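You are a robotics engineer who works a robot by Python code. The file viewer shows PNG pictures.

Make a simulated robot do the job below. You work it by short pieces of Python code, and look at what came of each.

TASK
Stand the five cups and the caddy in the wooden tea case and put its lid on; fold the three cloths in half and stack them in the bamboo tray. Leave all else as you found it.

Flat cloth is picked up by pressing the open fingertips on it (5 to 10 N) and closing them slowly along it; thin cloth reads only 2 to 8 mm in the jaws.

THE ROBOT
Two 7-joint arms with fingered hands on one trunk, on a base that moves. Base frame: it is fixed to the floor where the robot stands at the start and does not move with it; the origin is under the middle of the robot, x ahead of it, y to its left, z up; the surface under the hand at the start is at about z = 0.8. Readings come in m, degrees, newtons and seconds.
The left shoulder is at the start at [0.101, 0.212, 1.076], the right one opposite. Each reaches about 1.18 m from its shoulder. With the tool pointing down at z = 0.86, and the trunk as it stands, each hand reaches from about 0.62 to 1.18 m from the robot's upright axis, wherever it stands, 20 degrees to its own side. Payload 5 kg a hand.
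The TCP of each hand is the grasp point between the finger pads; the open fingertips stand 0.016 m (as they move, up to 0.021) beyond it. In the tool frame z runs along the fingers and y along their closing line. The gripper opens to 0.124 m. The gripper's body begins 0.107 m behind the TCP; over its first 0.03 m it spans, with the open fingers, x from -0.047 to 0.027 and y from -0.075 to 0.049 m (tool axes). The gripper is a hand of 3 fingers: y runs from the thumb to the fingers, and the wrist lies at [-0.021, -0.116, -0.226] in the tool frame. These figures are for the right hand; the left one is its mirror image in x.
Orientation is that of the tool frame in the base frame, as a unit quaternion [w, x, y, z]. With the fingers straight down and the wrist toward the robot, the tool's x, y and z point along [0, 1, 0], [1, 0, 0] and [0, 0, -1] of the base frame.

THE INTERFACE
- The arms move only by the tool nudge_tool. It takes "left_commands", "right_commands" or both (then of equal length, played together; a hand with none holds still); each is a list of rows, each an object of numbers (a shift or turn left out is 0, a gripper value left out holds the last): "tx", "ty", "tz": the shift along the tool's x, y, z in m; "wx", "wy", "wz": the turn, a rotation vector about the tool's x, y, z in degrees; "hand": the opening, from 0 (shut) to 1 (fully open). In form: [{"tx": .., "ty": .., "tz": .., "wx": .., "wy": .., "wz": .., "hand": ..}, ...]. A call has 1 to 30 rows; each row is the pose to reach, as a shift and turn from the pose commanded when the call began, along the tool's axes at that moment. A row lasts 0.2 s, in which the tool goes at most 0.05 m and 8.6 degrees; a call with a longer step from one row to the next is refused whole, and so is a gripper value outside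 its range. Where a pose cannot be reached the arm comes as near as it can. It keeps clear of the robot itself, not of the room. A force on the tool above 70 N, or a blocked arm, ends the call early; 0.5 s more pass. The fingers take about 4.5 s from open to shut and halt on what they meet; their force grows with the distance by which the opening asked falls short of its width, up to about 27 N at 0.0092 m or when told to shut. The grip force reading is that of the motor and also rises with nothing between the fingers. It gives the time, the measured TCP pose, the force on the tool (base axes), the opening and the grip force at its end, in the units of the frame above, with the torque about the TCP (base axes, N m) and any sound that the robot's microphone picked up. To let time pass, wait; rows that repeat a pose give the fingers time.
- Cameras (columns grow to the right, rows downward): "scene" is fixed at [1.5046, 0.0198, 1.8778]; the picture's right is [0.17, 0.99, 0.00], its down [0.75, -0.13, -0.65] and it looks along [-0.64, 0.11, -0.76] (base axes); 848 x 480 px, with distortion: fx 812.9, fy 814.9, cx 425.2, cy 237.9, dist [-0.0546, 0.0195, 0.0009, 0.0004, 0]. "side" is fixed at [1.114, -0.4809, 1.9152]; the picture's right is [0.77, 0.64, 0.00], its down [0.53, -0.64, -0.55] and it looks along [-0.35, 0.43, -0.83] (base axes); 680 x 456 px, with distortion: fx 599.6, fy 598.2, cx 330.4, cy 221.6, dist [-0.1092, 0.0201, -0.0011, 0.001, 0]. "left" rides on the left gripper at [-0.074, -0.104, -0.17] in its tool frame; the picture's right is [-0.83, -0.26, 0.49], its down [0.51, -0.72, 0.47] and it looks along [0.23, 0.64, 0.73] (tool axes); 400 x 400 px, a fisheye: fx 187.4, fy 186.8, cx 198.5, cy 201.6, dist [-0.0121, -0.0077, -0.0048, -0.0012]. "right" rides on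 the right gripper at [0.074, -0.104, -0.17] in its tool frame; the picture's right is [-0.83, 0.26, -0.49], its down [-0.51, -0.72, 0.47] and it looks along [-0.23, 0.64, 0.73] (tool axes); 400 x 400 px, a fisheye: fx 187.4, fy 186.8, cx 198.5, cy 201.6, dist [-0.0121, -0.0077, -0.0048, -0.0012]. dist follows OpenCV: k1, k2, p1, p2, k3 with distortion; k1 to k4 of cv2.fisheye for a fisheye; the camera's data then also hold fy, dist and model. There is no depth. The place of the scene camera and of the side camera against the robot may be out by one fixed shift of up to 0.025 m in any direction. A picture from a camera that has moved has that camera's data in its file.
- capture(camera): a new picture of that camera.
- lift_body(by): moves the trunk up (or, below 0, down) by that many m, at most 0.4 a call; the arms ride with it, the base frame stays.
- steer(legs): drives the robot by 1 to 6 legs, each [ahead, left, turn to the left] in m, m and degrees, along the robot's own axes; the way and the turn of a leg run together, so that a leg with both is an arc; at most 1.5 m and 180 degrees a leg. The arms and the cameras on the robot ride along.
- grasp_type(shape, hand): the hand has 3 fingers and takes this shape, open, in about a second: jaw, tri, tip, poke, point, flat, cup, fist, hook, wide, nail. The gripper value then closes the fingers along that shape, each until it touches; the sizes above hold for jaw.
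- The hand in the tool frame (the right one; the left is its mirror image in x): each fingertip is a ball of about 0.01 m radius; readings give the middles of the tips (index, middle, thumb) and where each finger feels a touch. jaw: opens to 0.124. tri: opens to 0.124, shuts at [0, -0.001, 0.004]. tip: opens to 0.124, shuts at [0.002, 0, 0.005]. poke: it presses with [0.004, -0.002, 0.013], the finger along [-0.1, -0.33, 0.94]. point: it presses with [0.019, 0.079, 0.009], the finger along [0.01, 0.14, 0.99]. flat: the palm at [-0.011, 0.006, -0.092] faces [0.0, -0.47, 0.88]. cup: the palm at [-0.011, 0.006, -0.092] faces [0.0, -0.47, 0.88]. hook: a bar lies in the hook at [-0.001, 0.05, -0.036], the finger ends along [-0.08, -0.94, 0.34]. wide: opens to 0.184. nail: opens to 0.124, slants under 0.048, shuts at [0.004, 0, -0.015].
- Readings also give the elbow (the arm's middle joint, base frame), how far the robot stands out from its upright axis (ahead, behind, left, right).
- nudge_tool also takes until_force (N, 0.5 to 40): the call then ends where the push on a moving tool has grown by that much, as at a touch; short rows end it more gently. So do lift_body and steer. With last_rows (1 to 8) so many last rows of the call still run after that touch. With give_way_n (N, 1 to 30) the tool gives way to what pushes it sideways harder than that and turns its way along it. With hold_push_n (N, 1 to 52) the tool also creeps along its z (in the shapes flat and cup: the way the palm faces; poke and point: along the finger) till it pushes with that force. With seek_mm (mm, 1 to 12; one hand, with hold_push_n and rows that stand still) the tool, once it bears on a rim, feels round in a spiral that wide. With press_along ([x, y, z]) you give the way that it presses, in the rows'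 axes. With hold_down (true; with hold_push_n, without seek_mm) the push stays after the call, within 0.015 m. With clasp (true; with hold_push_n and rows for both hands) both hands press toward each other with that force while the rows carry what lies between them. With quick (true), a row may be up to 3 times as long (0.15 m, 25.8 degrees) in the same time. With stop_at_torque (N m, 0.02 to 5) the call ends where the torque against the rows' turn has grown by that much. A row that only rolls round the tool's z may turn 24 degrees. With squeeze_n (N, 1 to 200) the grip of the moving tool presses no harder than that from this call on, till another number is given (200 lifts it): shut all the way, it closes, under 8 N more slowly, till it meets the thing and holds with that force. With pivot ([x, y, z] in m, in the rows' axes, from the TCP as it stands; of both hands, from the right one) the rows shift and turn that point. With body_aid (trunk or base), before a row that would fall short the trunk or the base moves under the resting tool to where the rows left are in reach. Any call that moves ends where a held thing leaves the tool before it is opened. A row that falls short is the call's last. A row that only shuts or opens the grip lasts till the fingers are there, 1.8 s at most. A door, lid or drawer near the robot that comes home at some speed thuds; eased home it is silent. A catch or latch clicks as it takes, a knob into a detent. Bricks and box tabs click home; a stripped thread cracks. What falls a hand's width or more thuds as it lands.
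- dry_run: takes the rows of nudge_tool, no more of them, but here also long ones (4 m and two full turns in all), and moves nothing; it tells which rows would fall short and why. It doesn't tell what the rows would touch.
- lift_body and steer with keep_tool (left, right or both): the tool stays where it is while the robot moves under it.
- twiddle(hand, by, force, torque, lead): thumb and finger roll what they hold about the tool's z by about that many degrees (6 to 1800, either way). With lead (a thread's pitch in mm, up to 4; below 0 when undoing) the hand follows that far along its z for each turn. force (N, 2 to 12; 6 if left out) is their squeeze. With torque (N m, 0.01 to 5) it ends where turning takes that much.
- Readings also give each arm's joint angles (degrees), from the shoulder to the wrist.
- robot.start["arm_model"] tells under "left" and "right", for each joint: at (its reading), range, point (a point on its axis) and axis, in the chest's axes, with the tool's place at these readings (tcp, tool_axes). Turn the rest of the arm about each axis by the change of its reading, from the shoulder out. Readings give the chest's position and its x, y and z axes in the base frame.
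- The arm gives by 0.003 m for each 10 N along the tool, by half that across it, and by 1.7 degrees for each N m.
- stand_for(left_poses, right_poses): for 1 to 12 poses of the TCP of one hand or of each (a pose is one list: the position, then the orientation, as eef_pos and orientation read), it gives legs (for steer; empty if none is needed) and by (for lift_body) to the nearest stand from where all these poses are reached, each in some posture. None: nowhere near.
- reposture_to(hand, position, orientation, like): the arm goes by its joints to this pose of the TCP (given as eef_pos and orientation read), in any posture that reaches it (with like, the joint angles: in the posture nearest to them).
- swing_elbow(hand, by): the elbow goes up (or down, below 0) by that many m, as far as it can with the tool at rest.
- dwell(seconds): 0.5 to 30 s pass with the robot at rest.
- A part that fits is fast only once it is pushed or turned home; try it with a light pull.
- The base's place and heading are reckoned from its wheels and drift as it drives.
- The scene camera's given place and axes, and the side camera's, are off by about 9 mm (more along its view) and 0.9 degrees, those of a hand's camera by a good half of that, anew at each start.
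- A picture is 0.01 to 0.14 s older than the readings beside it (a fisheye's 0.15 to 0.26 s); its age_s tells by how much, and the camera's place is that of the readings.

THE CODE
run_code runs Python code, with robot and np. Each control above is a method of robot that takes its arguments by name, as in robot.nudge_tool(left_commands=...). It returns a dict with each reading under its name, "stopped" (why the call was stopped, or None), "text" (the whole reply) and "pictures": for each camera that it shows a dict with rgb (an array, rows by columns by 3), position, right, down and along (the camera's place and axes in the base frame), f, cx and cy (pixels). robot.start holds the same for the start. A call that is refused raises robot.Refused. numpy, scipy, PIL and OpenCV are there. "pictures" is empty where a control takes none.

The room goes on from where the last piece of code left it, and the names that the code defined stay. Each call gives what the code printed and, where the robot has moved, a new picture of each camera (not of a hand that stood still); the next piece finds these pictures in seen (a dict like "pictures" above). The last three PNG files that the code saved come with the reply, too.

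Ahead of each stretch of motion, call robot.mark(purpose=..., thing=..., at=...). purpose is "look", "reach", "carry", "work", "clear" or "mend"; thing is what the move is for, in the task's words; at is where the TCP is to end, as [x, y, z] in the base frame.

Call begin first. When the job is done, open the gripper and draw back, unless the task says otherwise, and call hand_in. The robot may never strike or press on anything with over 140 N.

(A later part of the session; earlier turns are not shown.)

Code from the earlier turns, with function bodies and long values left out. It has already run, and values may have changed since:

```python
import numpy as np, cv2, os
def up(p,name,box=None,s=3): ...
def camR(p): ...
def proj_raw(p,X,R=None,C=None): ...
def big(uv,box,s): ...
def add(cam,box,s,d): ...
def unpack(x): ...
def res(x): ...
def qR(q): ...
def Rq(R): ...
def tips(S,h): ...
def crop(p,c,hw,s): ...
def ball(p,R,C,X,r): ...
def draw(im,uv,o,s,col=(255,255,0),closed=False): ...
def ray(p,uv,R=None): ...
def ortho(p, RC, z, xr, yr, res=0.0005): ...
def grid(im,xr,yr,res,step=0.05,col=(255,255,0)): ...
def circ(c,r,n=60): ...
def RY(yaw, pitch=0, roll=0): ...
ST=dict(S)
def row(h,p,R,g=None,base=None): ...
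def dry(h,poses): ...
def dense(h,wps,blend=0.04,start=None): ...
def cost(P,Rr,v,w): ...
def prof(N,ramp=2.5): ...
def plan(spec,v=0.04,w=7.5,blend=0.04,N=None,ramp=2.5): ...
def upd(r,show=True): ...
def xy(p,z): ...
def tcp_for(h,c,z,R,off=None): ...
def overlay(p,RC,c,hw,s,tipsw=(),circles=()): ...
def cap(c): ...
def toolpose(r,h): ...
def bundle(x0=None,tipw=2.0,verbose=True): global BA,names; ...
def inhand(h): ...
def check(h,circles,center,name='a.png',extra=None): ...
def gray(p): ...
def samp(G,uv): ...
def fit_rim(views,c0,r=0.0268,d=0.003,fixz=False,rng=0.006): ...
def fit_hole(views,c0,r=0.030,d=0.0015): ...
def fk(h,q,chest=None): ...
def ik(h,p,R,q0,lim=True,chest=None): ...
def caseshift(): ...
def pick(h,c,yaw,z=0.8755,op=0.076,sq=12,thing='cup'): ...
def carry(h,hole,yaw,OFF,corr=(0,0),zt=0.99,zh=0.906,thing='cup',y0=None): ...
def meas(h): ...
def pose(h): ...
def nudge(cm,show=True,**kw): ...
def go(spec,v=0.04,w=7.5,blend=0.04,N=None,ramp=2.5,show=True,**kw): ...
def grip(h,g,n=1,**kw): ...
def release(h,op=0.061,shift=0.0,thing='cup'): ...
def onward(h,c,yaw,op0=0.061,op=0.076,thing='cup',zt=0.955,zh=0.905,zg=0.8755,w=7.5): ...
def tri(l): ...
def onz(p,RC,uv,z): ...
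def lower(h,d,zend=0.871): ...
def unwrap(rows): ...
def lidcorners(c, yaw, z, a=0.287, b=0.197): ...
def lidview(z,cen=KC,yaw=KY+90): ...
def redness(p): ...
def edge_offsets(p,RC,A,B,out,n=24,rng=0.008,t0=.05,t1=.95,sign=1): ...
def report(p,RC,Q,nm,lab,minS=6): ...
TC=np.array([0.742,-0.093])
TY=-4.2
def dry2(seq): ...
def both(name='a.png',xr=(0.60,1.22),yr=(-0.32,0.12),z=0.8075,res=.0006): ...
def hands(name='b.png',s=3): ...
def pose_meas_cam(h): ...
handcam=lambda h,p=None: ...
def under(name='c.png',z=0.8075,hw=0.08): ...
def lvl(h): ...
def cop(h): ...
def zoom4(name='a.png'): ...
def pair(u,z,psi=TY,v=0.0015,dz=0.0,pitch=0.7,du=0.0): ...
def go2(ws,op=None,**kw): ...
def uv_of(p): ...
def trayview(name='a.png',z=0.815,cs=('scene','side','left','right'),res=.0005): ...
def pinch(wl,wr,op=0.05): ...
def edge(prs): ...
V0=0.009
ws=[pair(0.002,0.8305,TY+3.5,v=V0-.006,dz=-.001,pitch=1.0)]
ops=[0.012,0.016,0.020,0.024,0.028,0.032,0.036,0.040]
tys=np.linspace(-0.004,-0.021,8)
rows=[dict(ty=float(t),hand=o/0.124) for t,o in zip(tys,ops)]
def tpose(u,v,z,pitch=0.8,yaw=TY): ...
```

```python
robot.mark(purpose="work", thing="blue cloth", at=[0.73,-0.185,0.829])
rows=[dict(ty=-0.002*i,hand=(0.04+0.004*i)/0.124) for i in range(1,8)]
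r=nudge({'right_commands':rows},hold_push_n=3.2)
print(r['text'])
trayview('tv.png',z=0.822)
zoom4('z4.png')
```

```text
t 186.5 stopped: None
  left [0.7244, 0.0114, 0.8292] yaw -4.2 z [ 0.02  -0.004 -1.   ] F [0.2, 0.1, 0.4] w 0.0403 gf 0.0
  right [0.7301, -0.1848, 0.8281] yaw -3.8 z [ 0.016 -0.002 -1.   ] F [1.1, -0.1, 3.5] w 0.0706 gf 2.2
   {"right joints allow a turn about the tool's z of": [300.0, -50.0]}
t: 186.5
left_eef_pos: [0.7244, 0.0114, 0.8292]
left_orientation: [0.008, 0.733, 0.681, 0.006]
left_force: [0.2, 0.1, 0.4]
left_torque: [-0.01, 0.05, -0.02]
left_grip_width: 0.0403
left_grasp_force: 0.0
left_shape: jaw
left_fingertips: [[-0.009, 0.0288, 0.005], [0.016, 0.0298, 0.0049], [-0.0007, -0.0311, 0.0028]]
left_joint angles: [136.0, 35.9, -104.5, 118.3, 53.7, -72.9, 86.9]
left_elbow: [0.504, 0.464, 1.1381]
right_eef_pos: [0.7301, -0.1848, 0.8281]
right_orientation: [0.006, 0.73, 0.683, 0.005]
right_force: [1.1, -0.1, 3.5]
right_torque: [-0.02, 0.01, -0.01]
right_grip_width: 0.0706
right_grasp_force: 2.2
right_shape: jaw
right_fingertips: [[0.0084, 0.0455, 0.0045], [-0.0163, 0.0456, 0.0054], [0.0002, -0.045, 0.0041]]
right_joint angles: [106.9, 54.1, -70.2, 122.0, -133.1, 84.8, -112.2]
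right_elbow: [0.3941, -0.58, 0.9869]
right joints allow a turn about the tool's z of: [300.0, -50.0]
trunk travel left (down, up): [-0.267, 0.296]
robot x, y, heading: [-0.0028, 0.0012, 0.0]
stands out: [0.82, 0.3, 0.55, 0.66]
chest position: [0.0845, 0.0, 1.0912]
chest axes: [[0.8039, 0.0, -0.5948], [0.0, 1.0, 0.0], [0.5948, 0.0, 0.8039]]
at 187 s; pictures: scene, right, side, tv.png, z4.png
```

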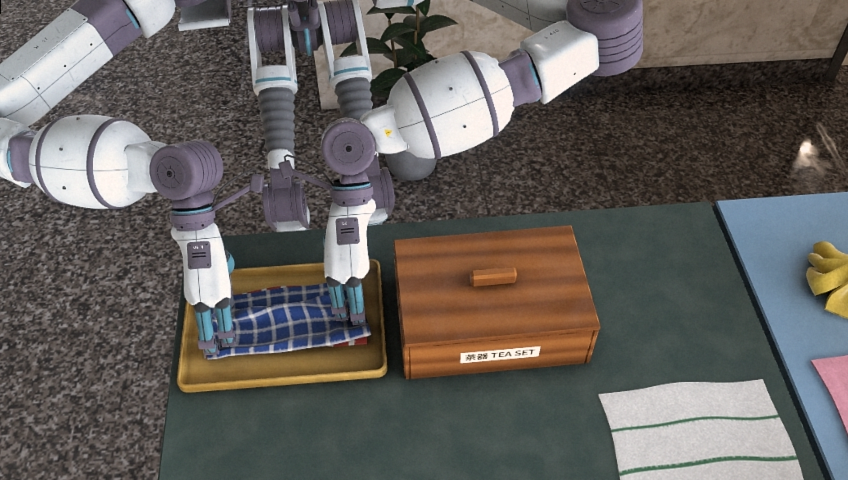

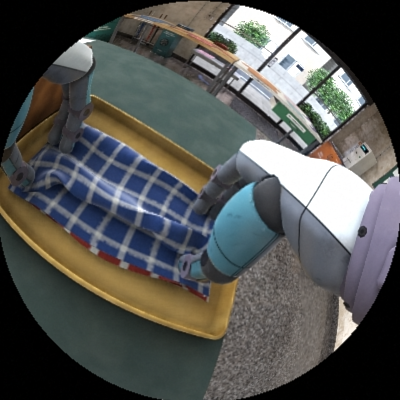

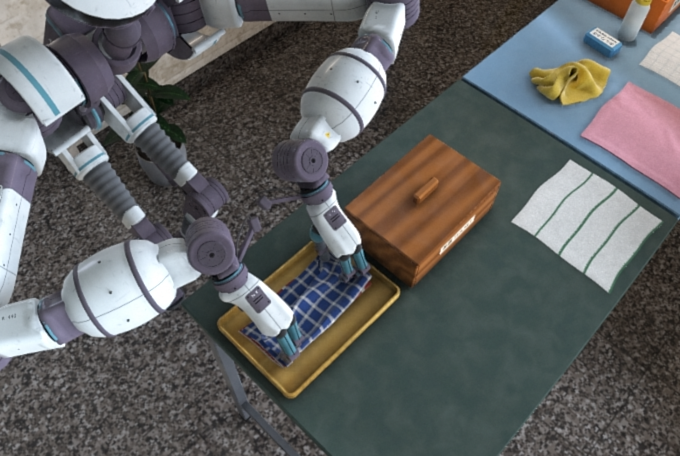

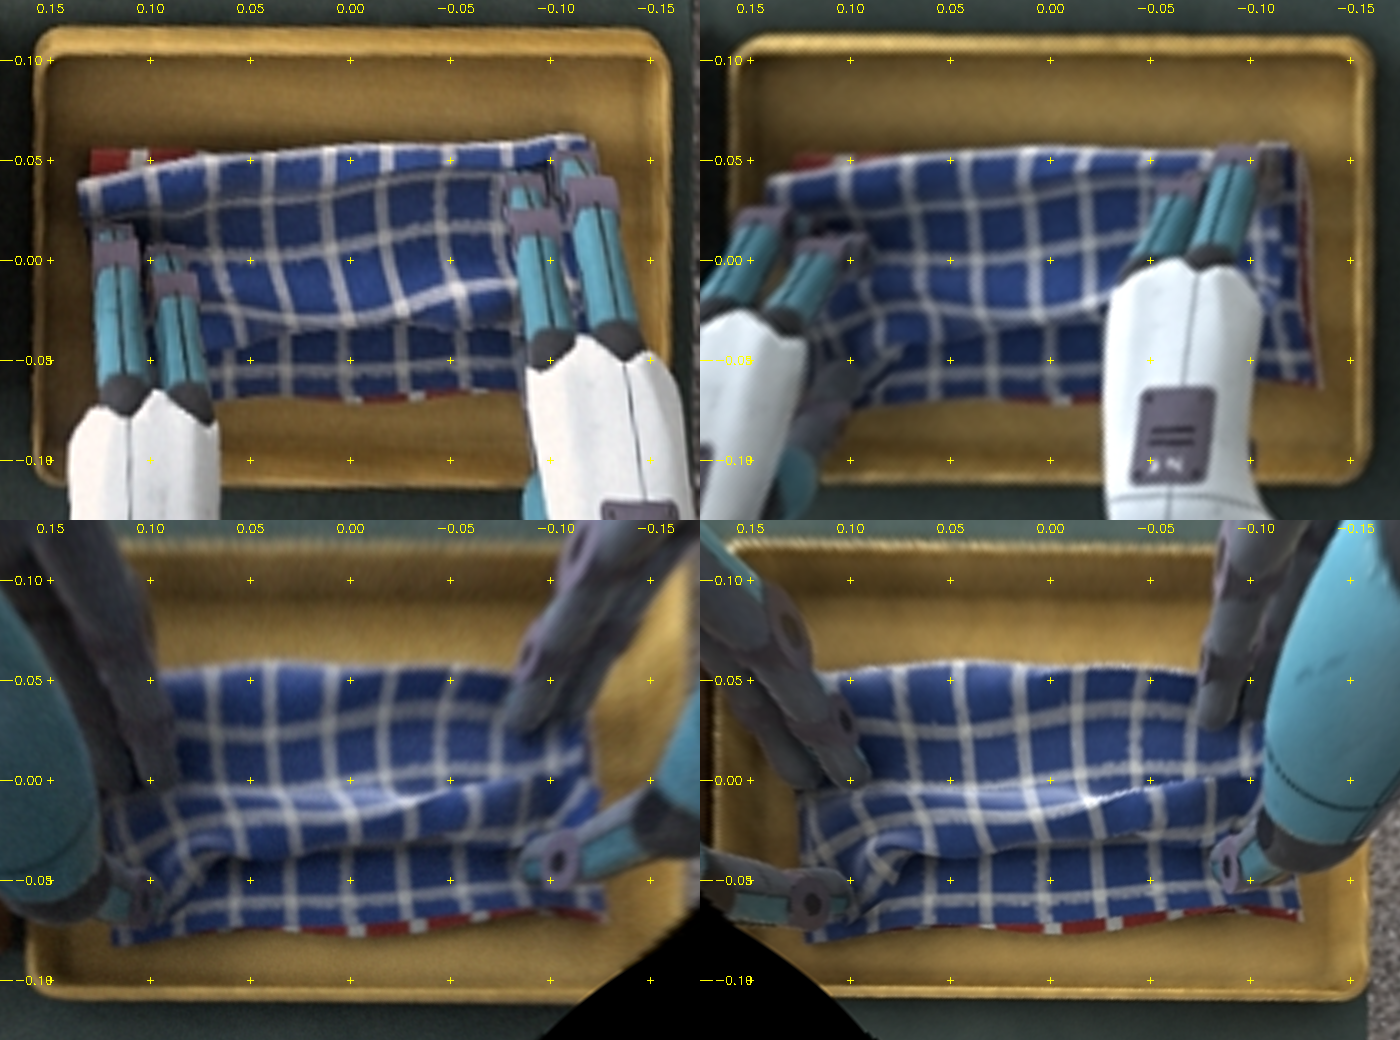

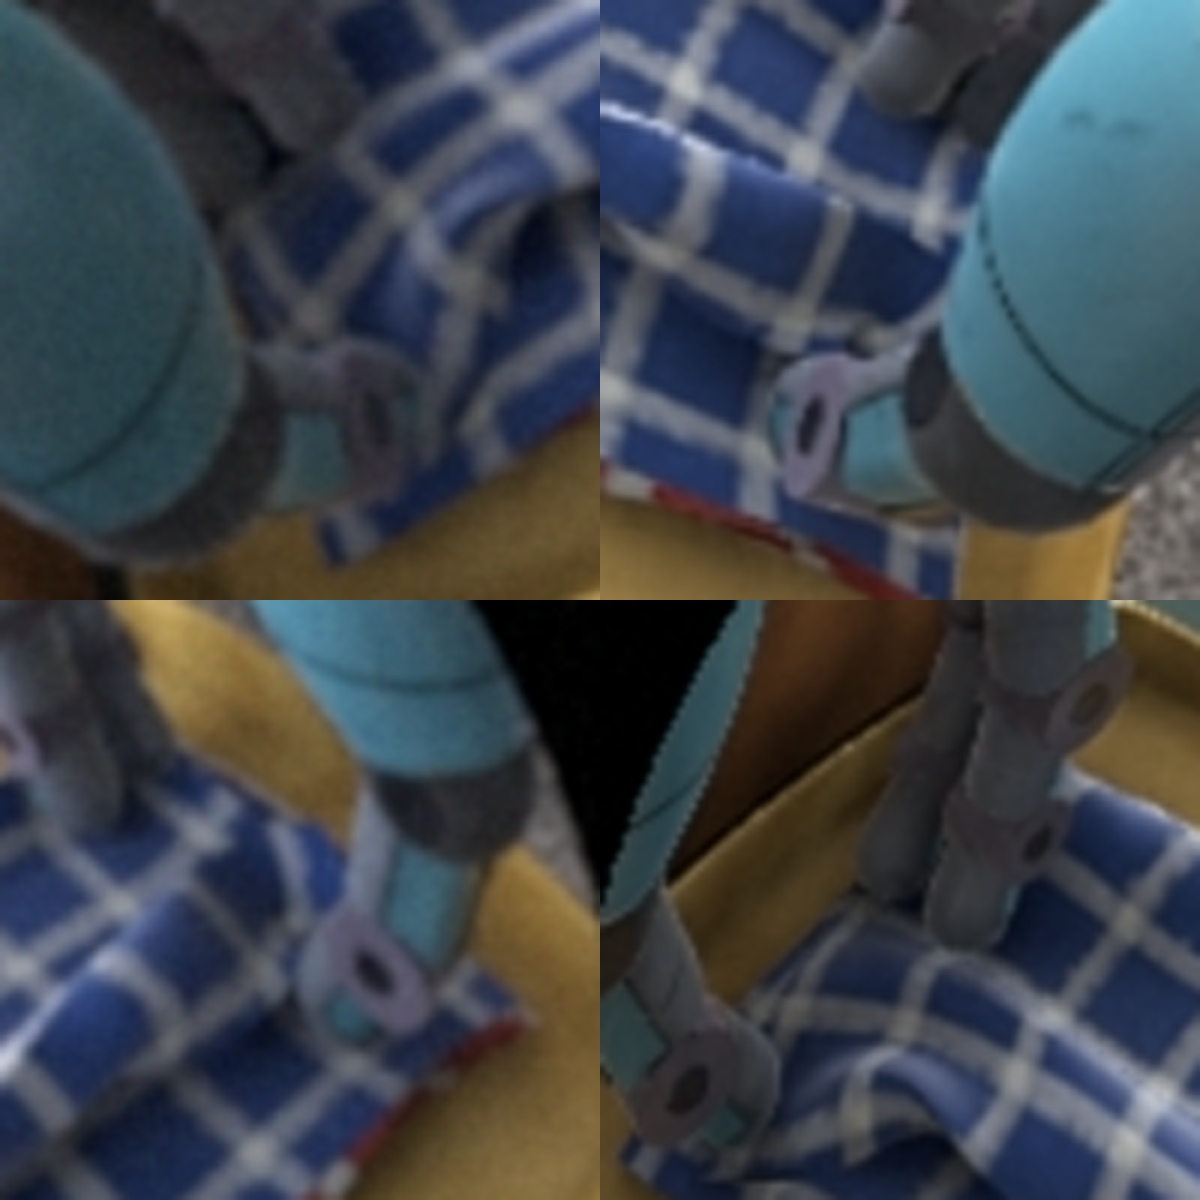

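```python
pl=robot.capture(camera='left')['pictures']['left']; pr=robot.capture(camera='right')['pictures']['right']
from PIL import Image
Image.fromarray(pl['rgb']).crop((130,130,400,400)).resize((1080,1080),Image.BICUBIC).save('l.png')
Image.fromarray(pr['rgb']).crop((0,90,270,360)).resize((1080,1080),Image.BICUBIC).save('r.png')
```

```text
at 187 s; pictures: l.png, r.png
```

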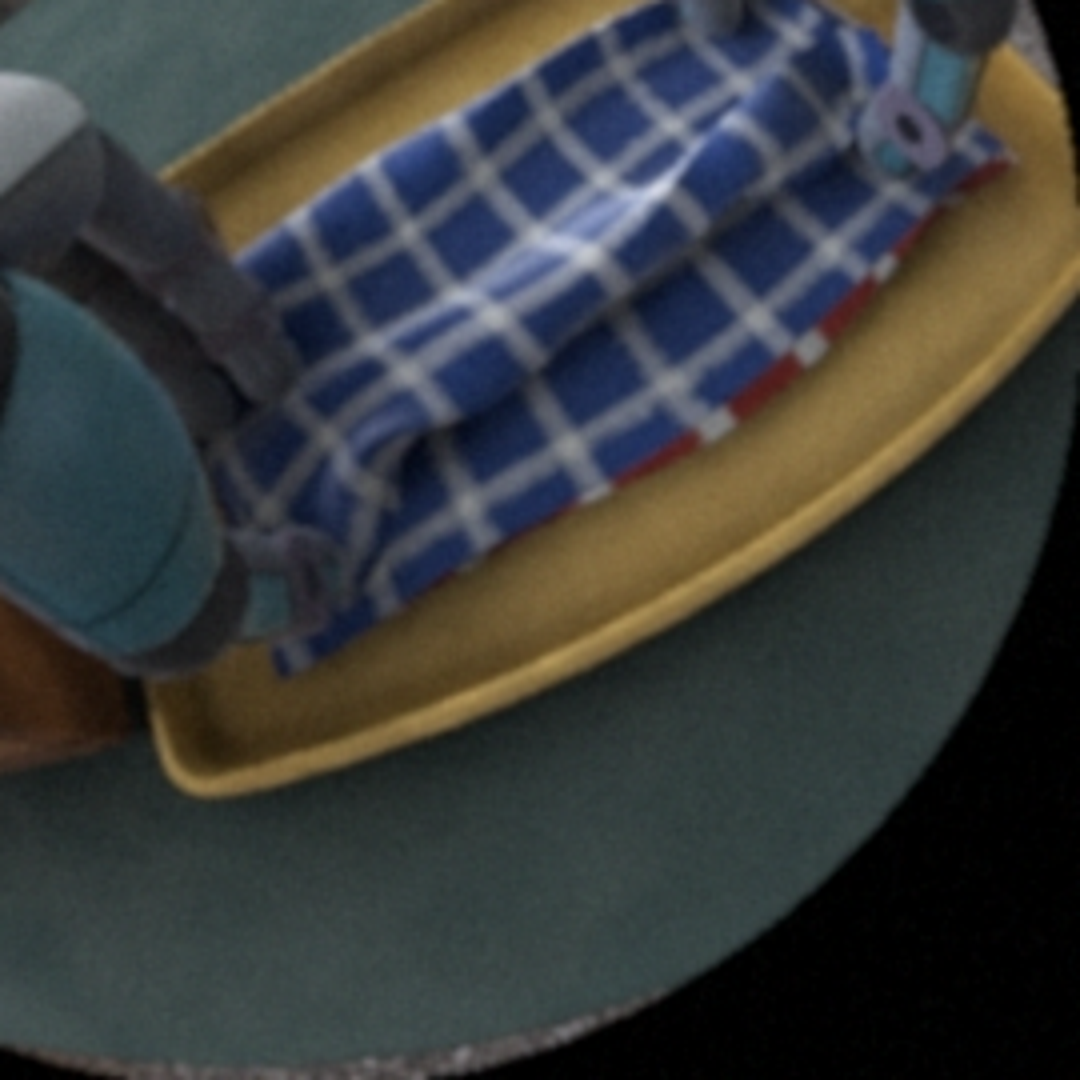

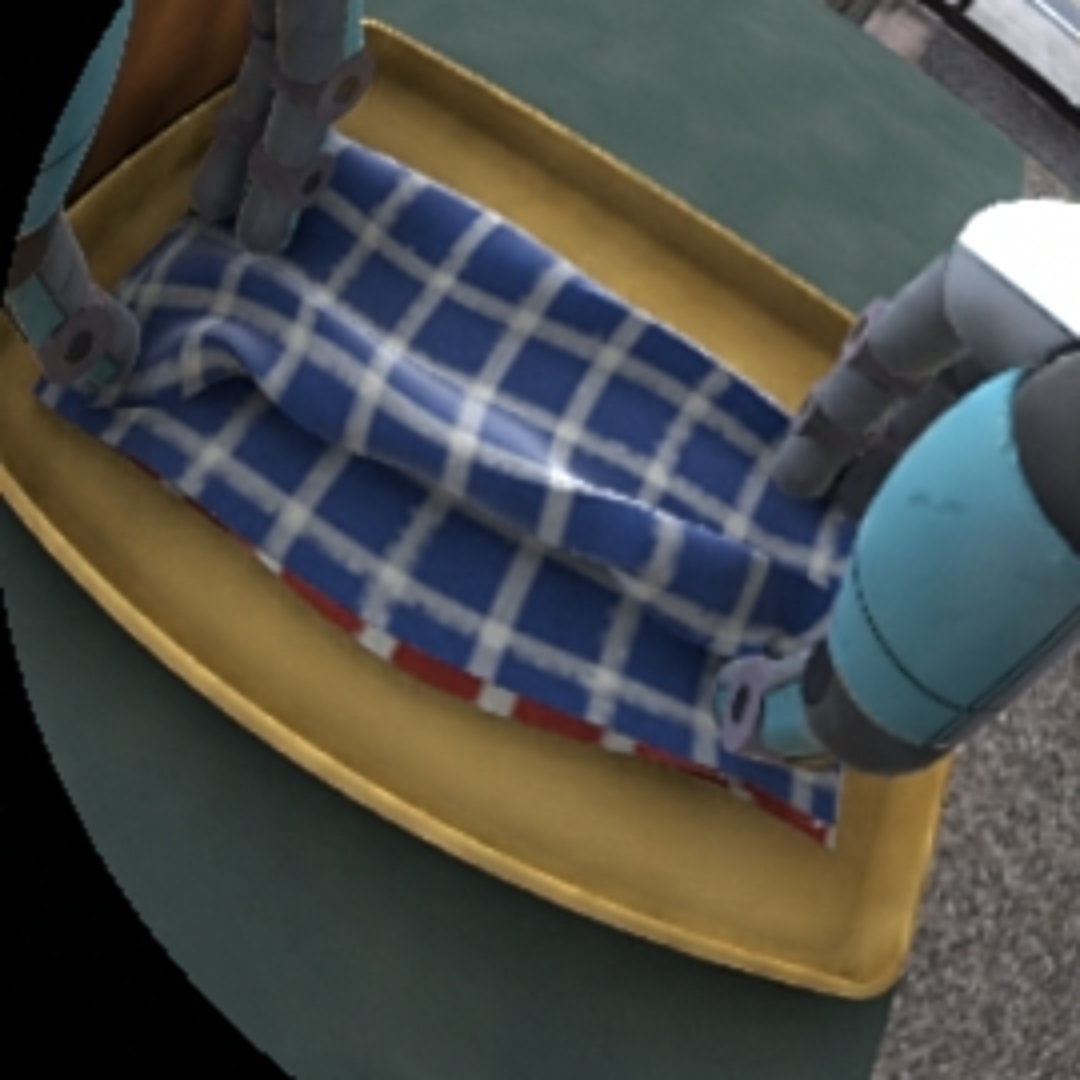

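```python
print(uv_of(meas('right')[0]), uv_of(meas('left')[0]))
print([ (j['at'],j['range']) for j in robot.start['arm_model']['right']['joints']] if 'joints' in robot.start['arm_model']['right'] else robot.start['arm_model']['right'].keys())
tgt=tpose(-0.011,-0.088,0.832,pitch=0.5)
robot.mark(purpose="mend", thing="blue cloth", at=tgt[0].round(4).tolist())
p0,R0=pose('right')
rows=[row('right',p0+[0,0,0.008],R0,0.0706/0.124),
      row('right',p0+[0,0,0.016],R0,0.0706/0.124)]
for k,(z,op) in enumerate([(0.847,0.062),(0.847,0.052),(0.846,0.043),(0.843,0.036),(0.838,0.036),(0.834,0.036),(0.832,0.036)]):
    f=min(1,(k+1)/4); p=(1-f)*p0+f*tgt[0]; p[2]=z
    rows.append(row('right',p,tgt[1],op/0.124))
r=nudge({'right_commands':rows})
trayview('tv.png',z=0.822)
zoom4('z4.png')
```

```text
[-0.00514478 -0.092425  ] [-0.0251988   0.10283064]
dict_keys(['at', 'range', 'point', 'axis', 'slides', 'tcp', 'tool_axes'])
t 189.6 stopped: None
  left [0.7245, 0.0114, 0.8293] yaw -4.2 z [ 0.02  -0.004 -1.   ] F [0.1, 0.1, 0.5] w 0.0403 gf 0.1
  right [0.7242, -0.1799, 0.8311] yaw -4.3 z [ 0.006 -0.    -1.   ] F [-0.1, 0.0, 0.4] w 0.0366 gf 0.2
   {"right joints allow a turn about the tool's z of": [300.0, -50.0]}
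at 190 s; pictures: scene, right, side, tv.png, z4.png
```

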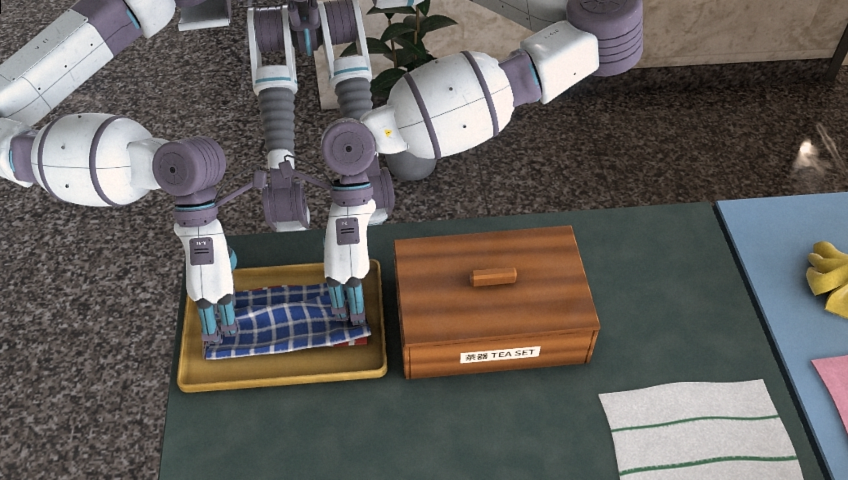

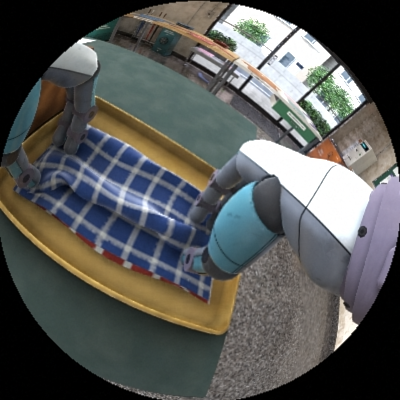

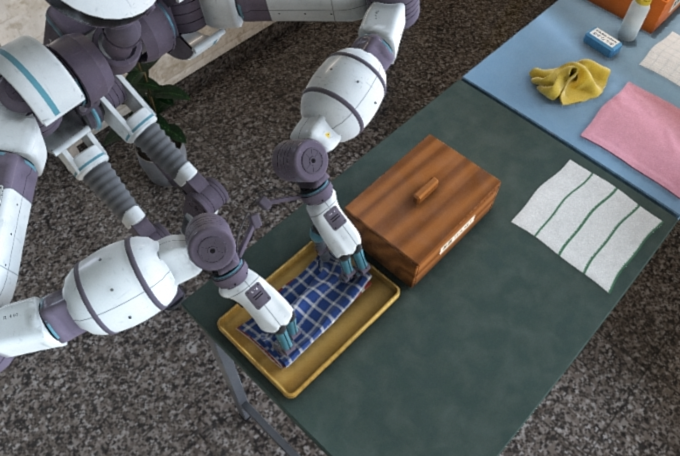

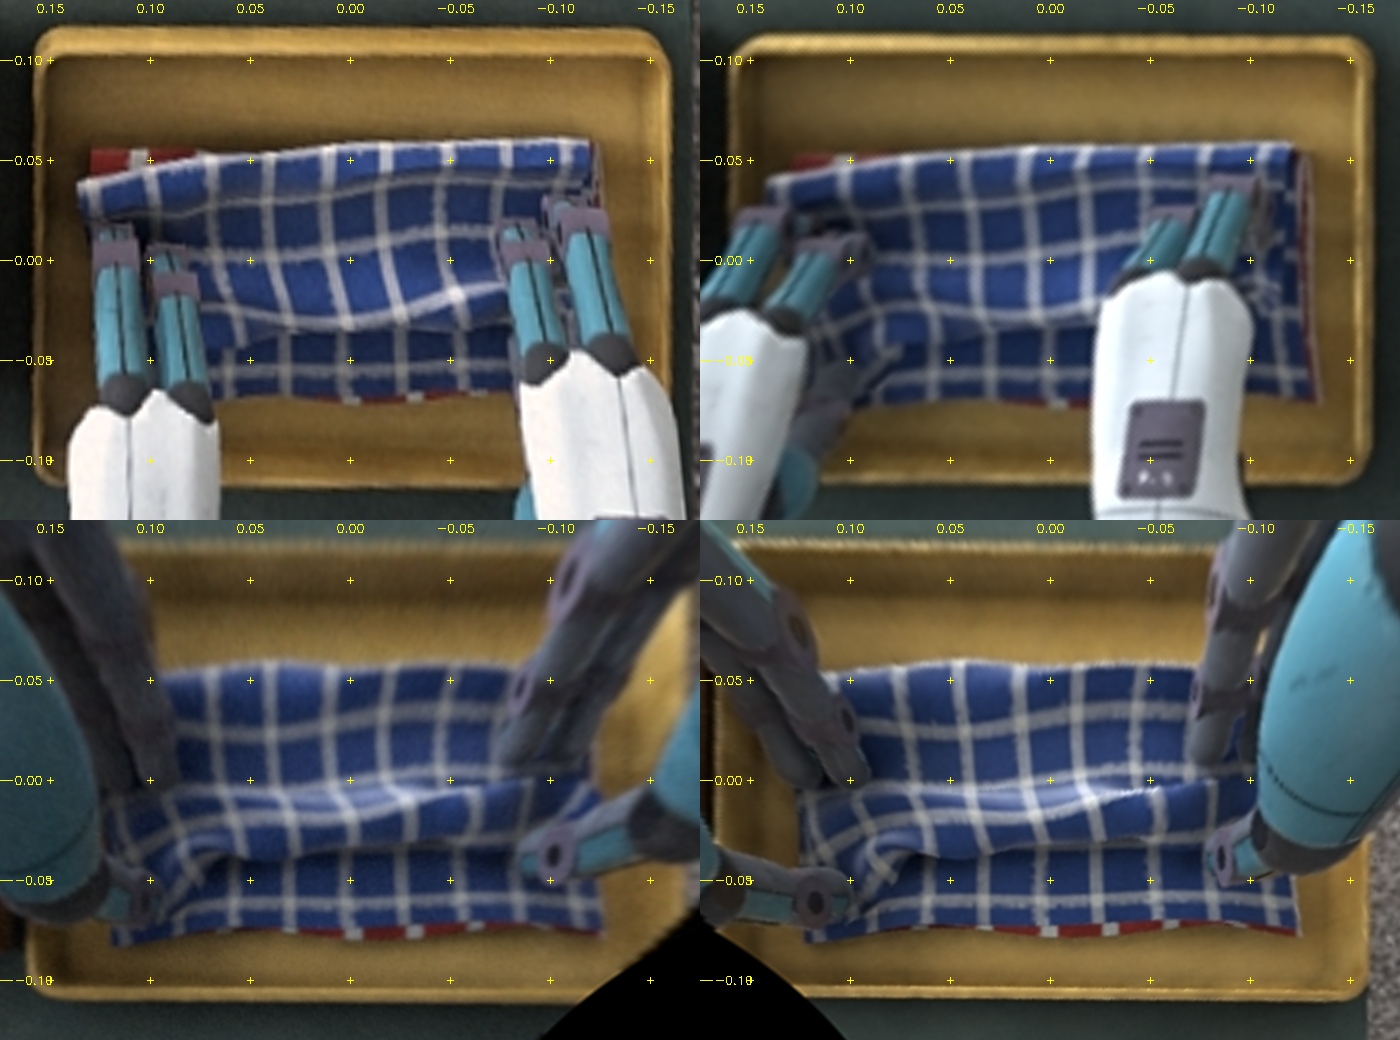

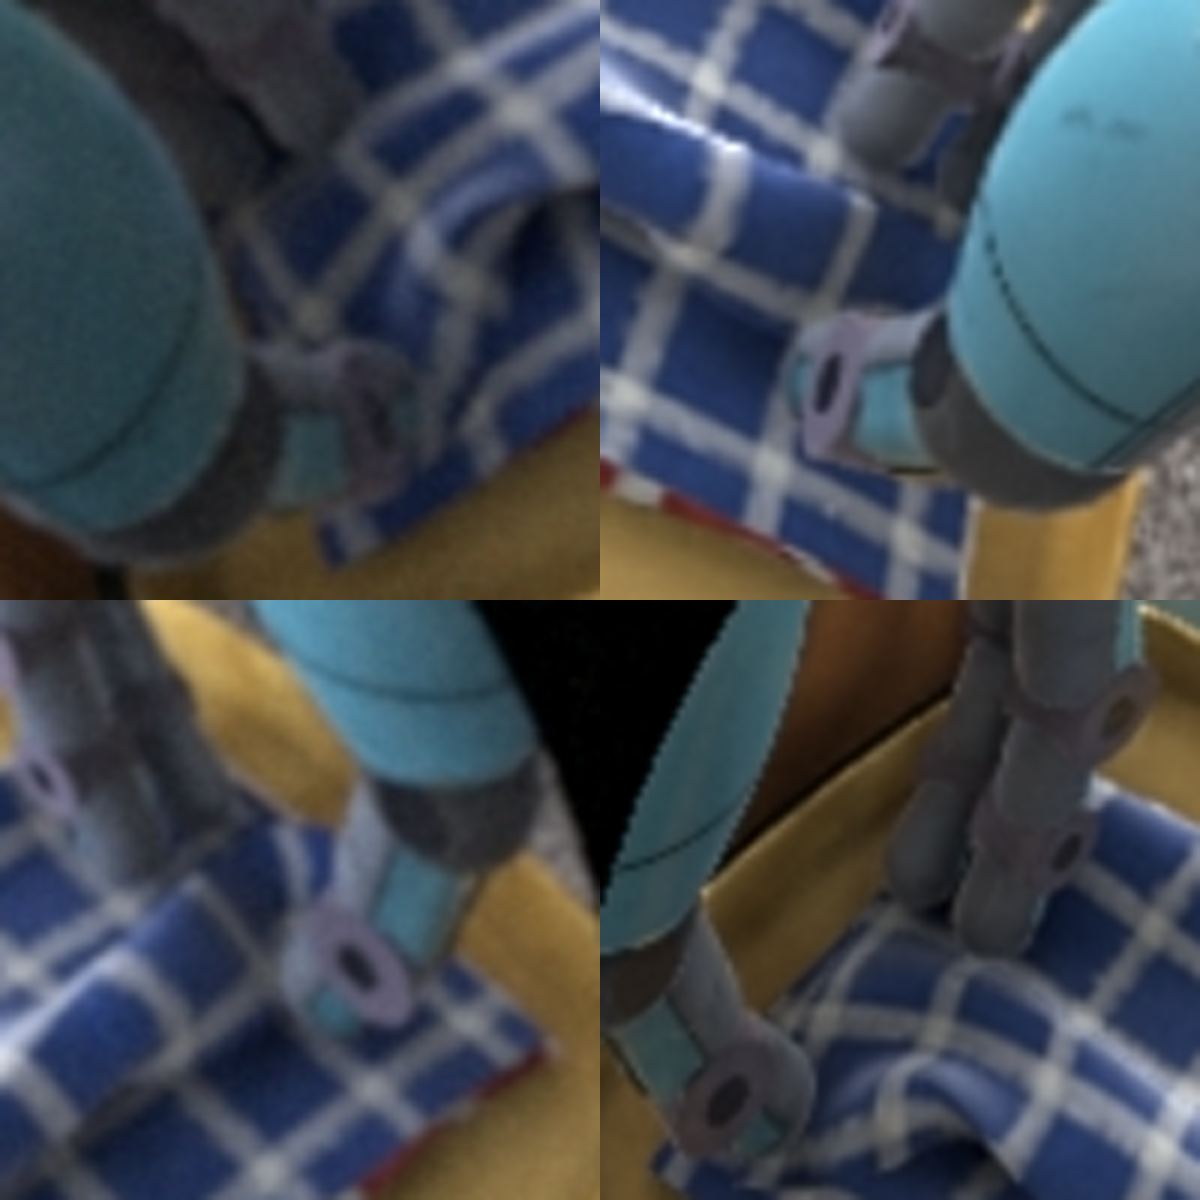

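```python
robot.mark(purpose="mend", thing="blue cloth", at=tpose(-0.006,-0.090,0.858)[0].round(4).tolist())
r=nudge({'right_commands':[dict(hand=0.0)],'left_commands':[dict(tz=0.001)]})
print(ST['right_grip_width'],ST['right_grasp_force'])
if ST['right_grasp_force']<5:
    r=nudge({'right_commands':[dict(hand=0.0)]*2})
r=go({'right':([tpose(-0.006,-0.090,0.858,pitch=0.5)],None)},v=0.008,ramp=1.5)
trayview('tv.png',z=0.822)
pl=cap('left'); pr=cap('right')
Image.fromarray(pl['rgb']).crop((130,100,400,370)).resize((1080,1080),Image.BICUBIC).save('l.png')
Image.fromarray(pr['rgb']).crop((0,90,270,360)).resize((1080,1080),Image.BICUBIC).save('r.png')
```

```text
t 192.3 stopped: None
  left [0.7242, 0.0113, 0.8289] yaw -4.2 z [ 0.02  -0.004 -1.   ] F [0.6, 0.1, 1.4] w 0.0383 gf 0.0
  right [0.7239, -0.18, 0.8313] yaw -4.3 z [ 0.006 -0.    -1.   ] F [-0.5, 0.3, 2.3] w 0.0 gf 26.7
   {"left joints allow a turn about the tool's z of": [230.0, -40.0], "right joints allow a turn about the tool's z of": [300.0, -50.0]}
0.0 26.7
t 193.9 stopped: None
  left [0.7244, 0.0113, 0.8287] yaw -4.2 z [ 0.02  -0.004 -1.   ] F [0.5, -0.2, 1.1] w 0.0413 gf 0.0
  right [0.729, -0.1821, 0.8566] yaw -4.3 z [ 0.006 -0.    -1.   ] F [-0.1, 0.4, 0.3] w 0.0 gf 26.9
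   {"right joints allow a turn about the tool's z of": [300.0, -50.0]}
at 194 s; pictures: scene, right, side, tv.png, l.png, r.png
```

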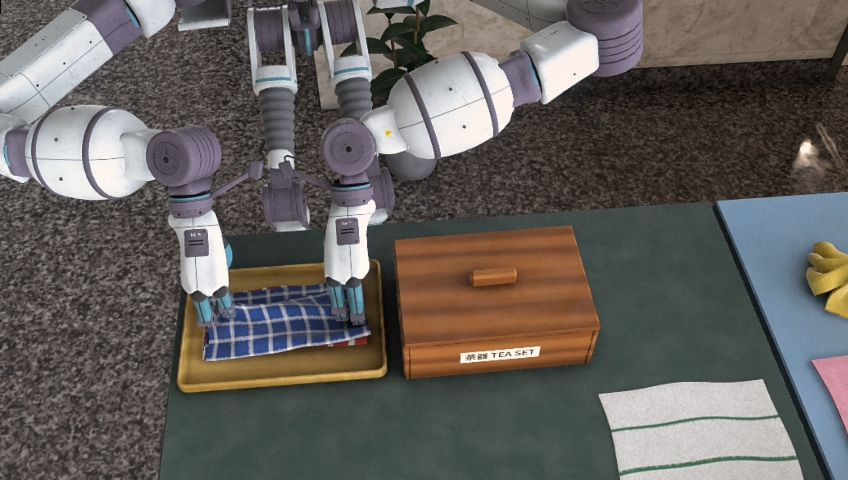

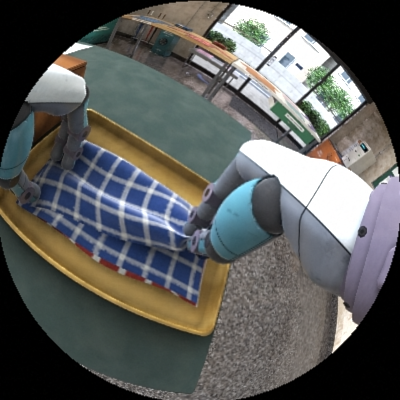

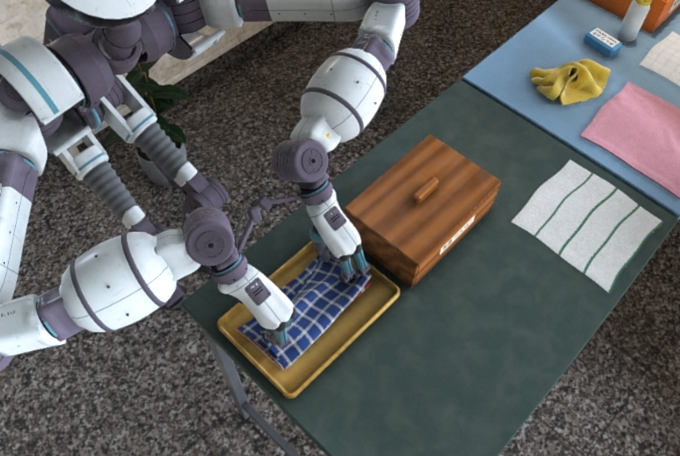

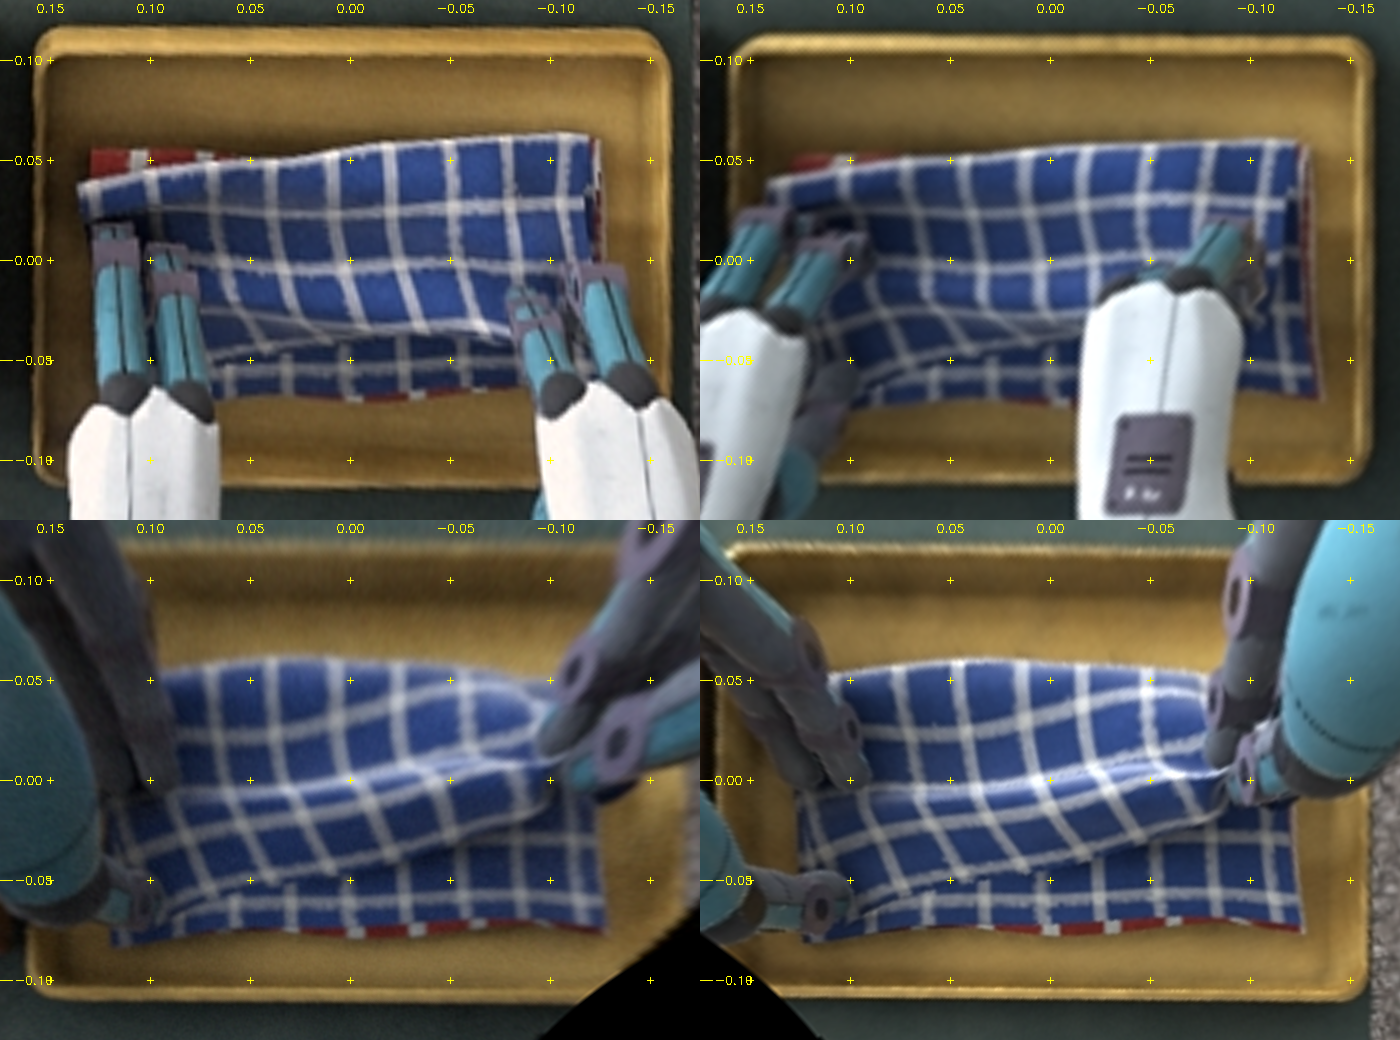

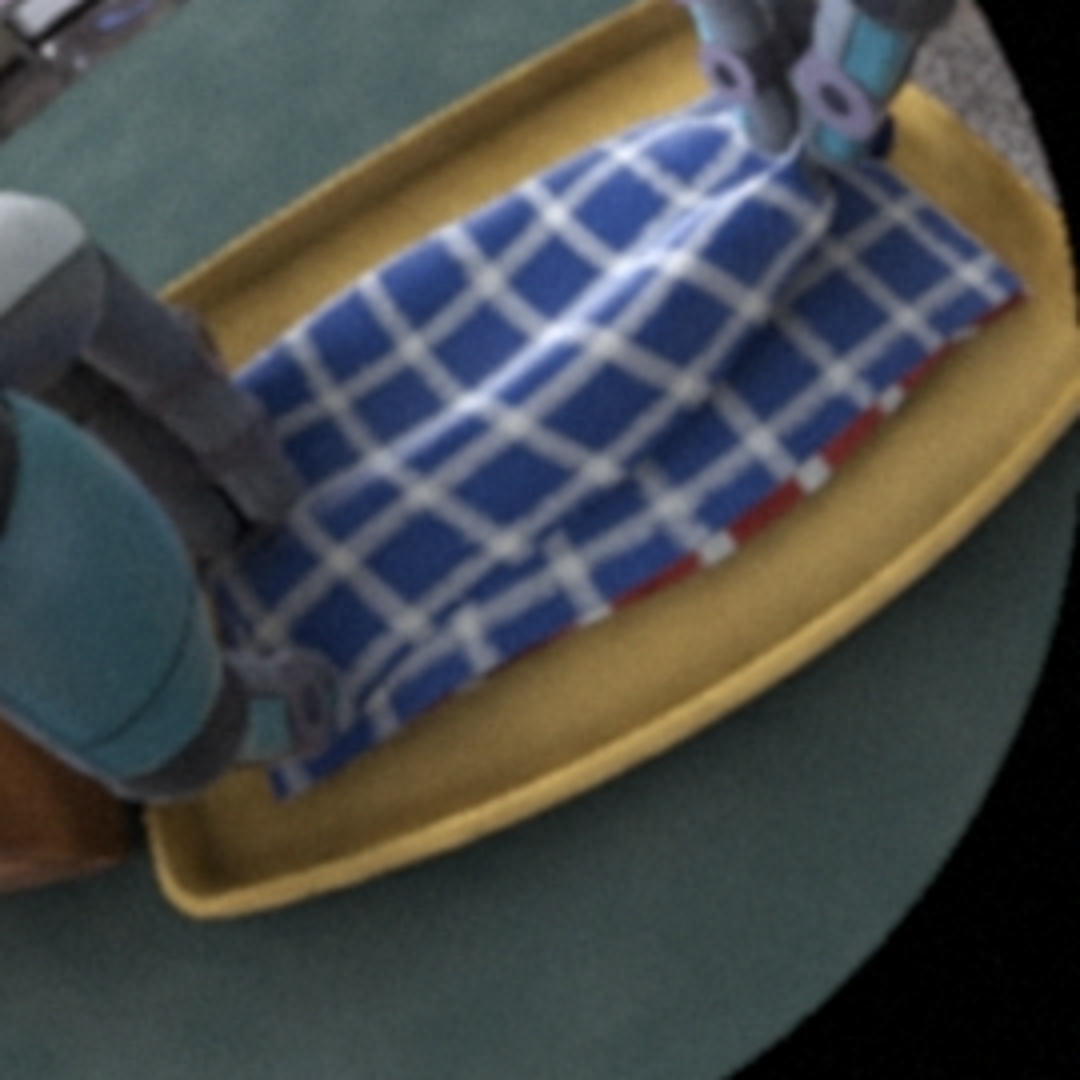

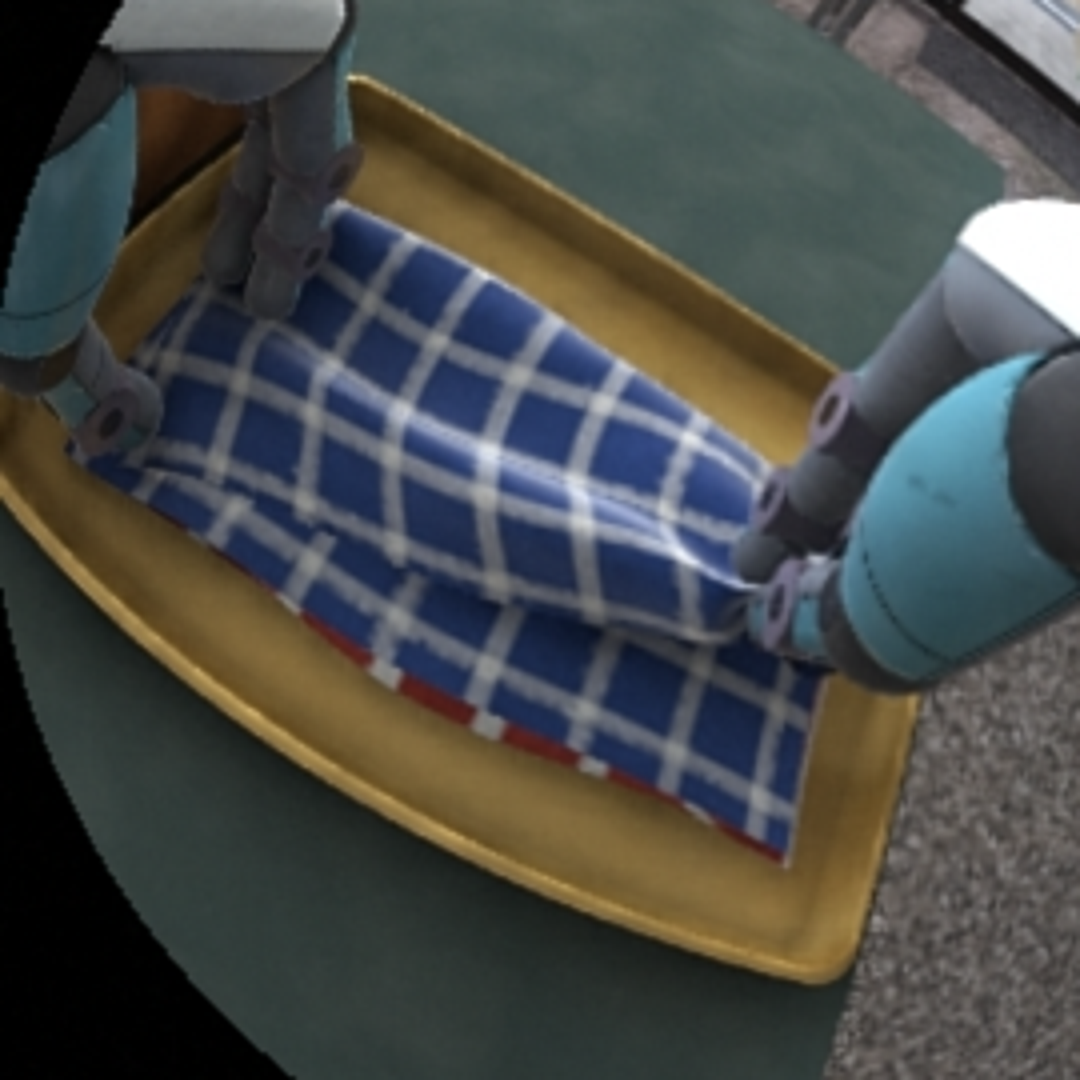

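```python
robot.mark(purpose="mend", thing="blue cloth", at=tpose(-0.038,-0.093,0.838)[0].round(4).tolist())
r=go({'right':([tpose(-0.036,-0.093,0.852,pitch=0.5),tpose(-0.039,-0.093,0.838,pitch=0.5)],None)},v=0.008,ramp=1.5,blend=0.01)
trayview('tv.png',z=0.822)
pl=cap('left'); pr=cap('right')
Image.fromarray(pl['rgb']).crop((130,100,400,370)).resize((1080,1080),Image.BICUBIC).save('l.png')
Image.fromarray(pr['rgb']).crop((0,90,270,360)).resize((1080,1080),Image.BICUBIC).save('r.png')
```

```text
t 195.8 stopped: None
  left [0.7244, 0.0114, 0.8289] yaw -4.3 z [ 0.02  -0.004 -1.   ] F [0.4, -0.1, 1.4] w 0.0389 gf 0.1
  right [0.6963, -0.1831, 0.8366] yaw -4.3 z [ 0.006 -0.    -1.   ] F [0.1, 0.4, 0.8] w 0.0 gf 26.8
   {"right joints allow a turn about the tool's z of": [300.0, -50.0]}
at 196 s; pictures: scene, right, side, tv.png, l.png, r.png
```

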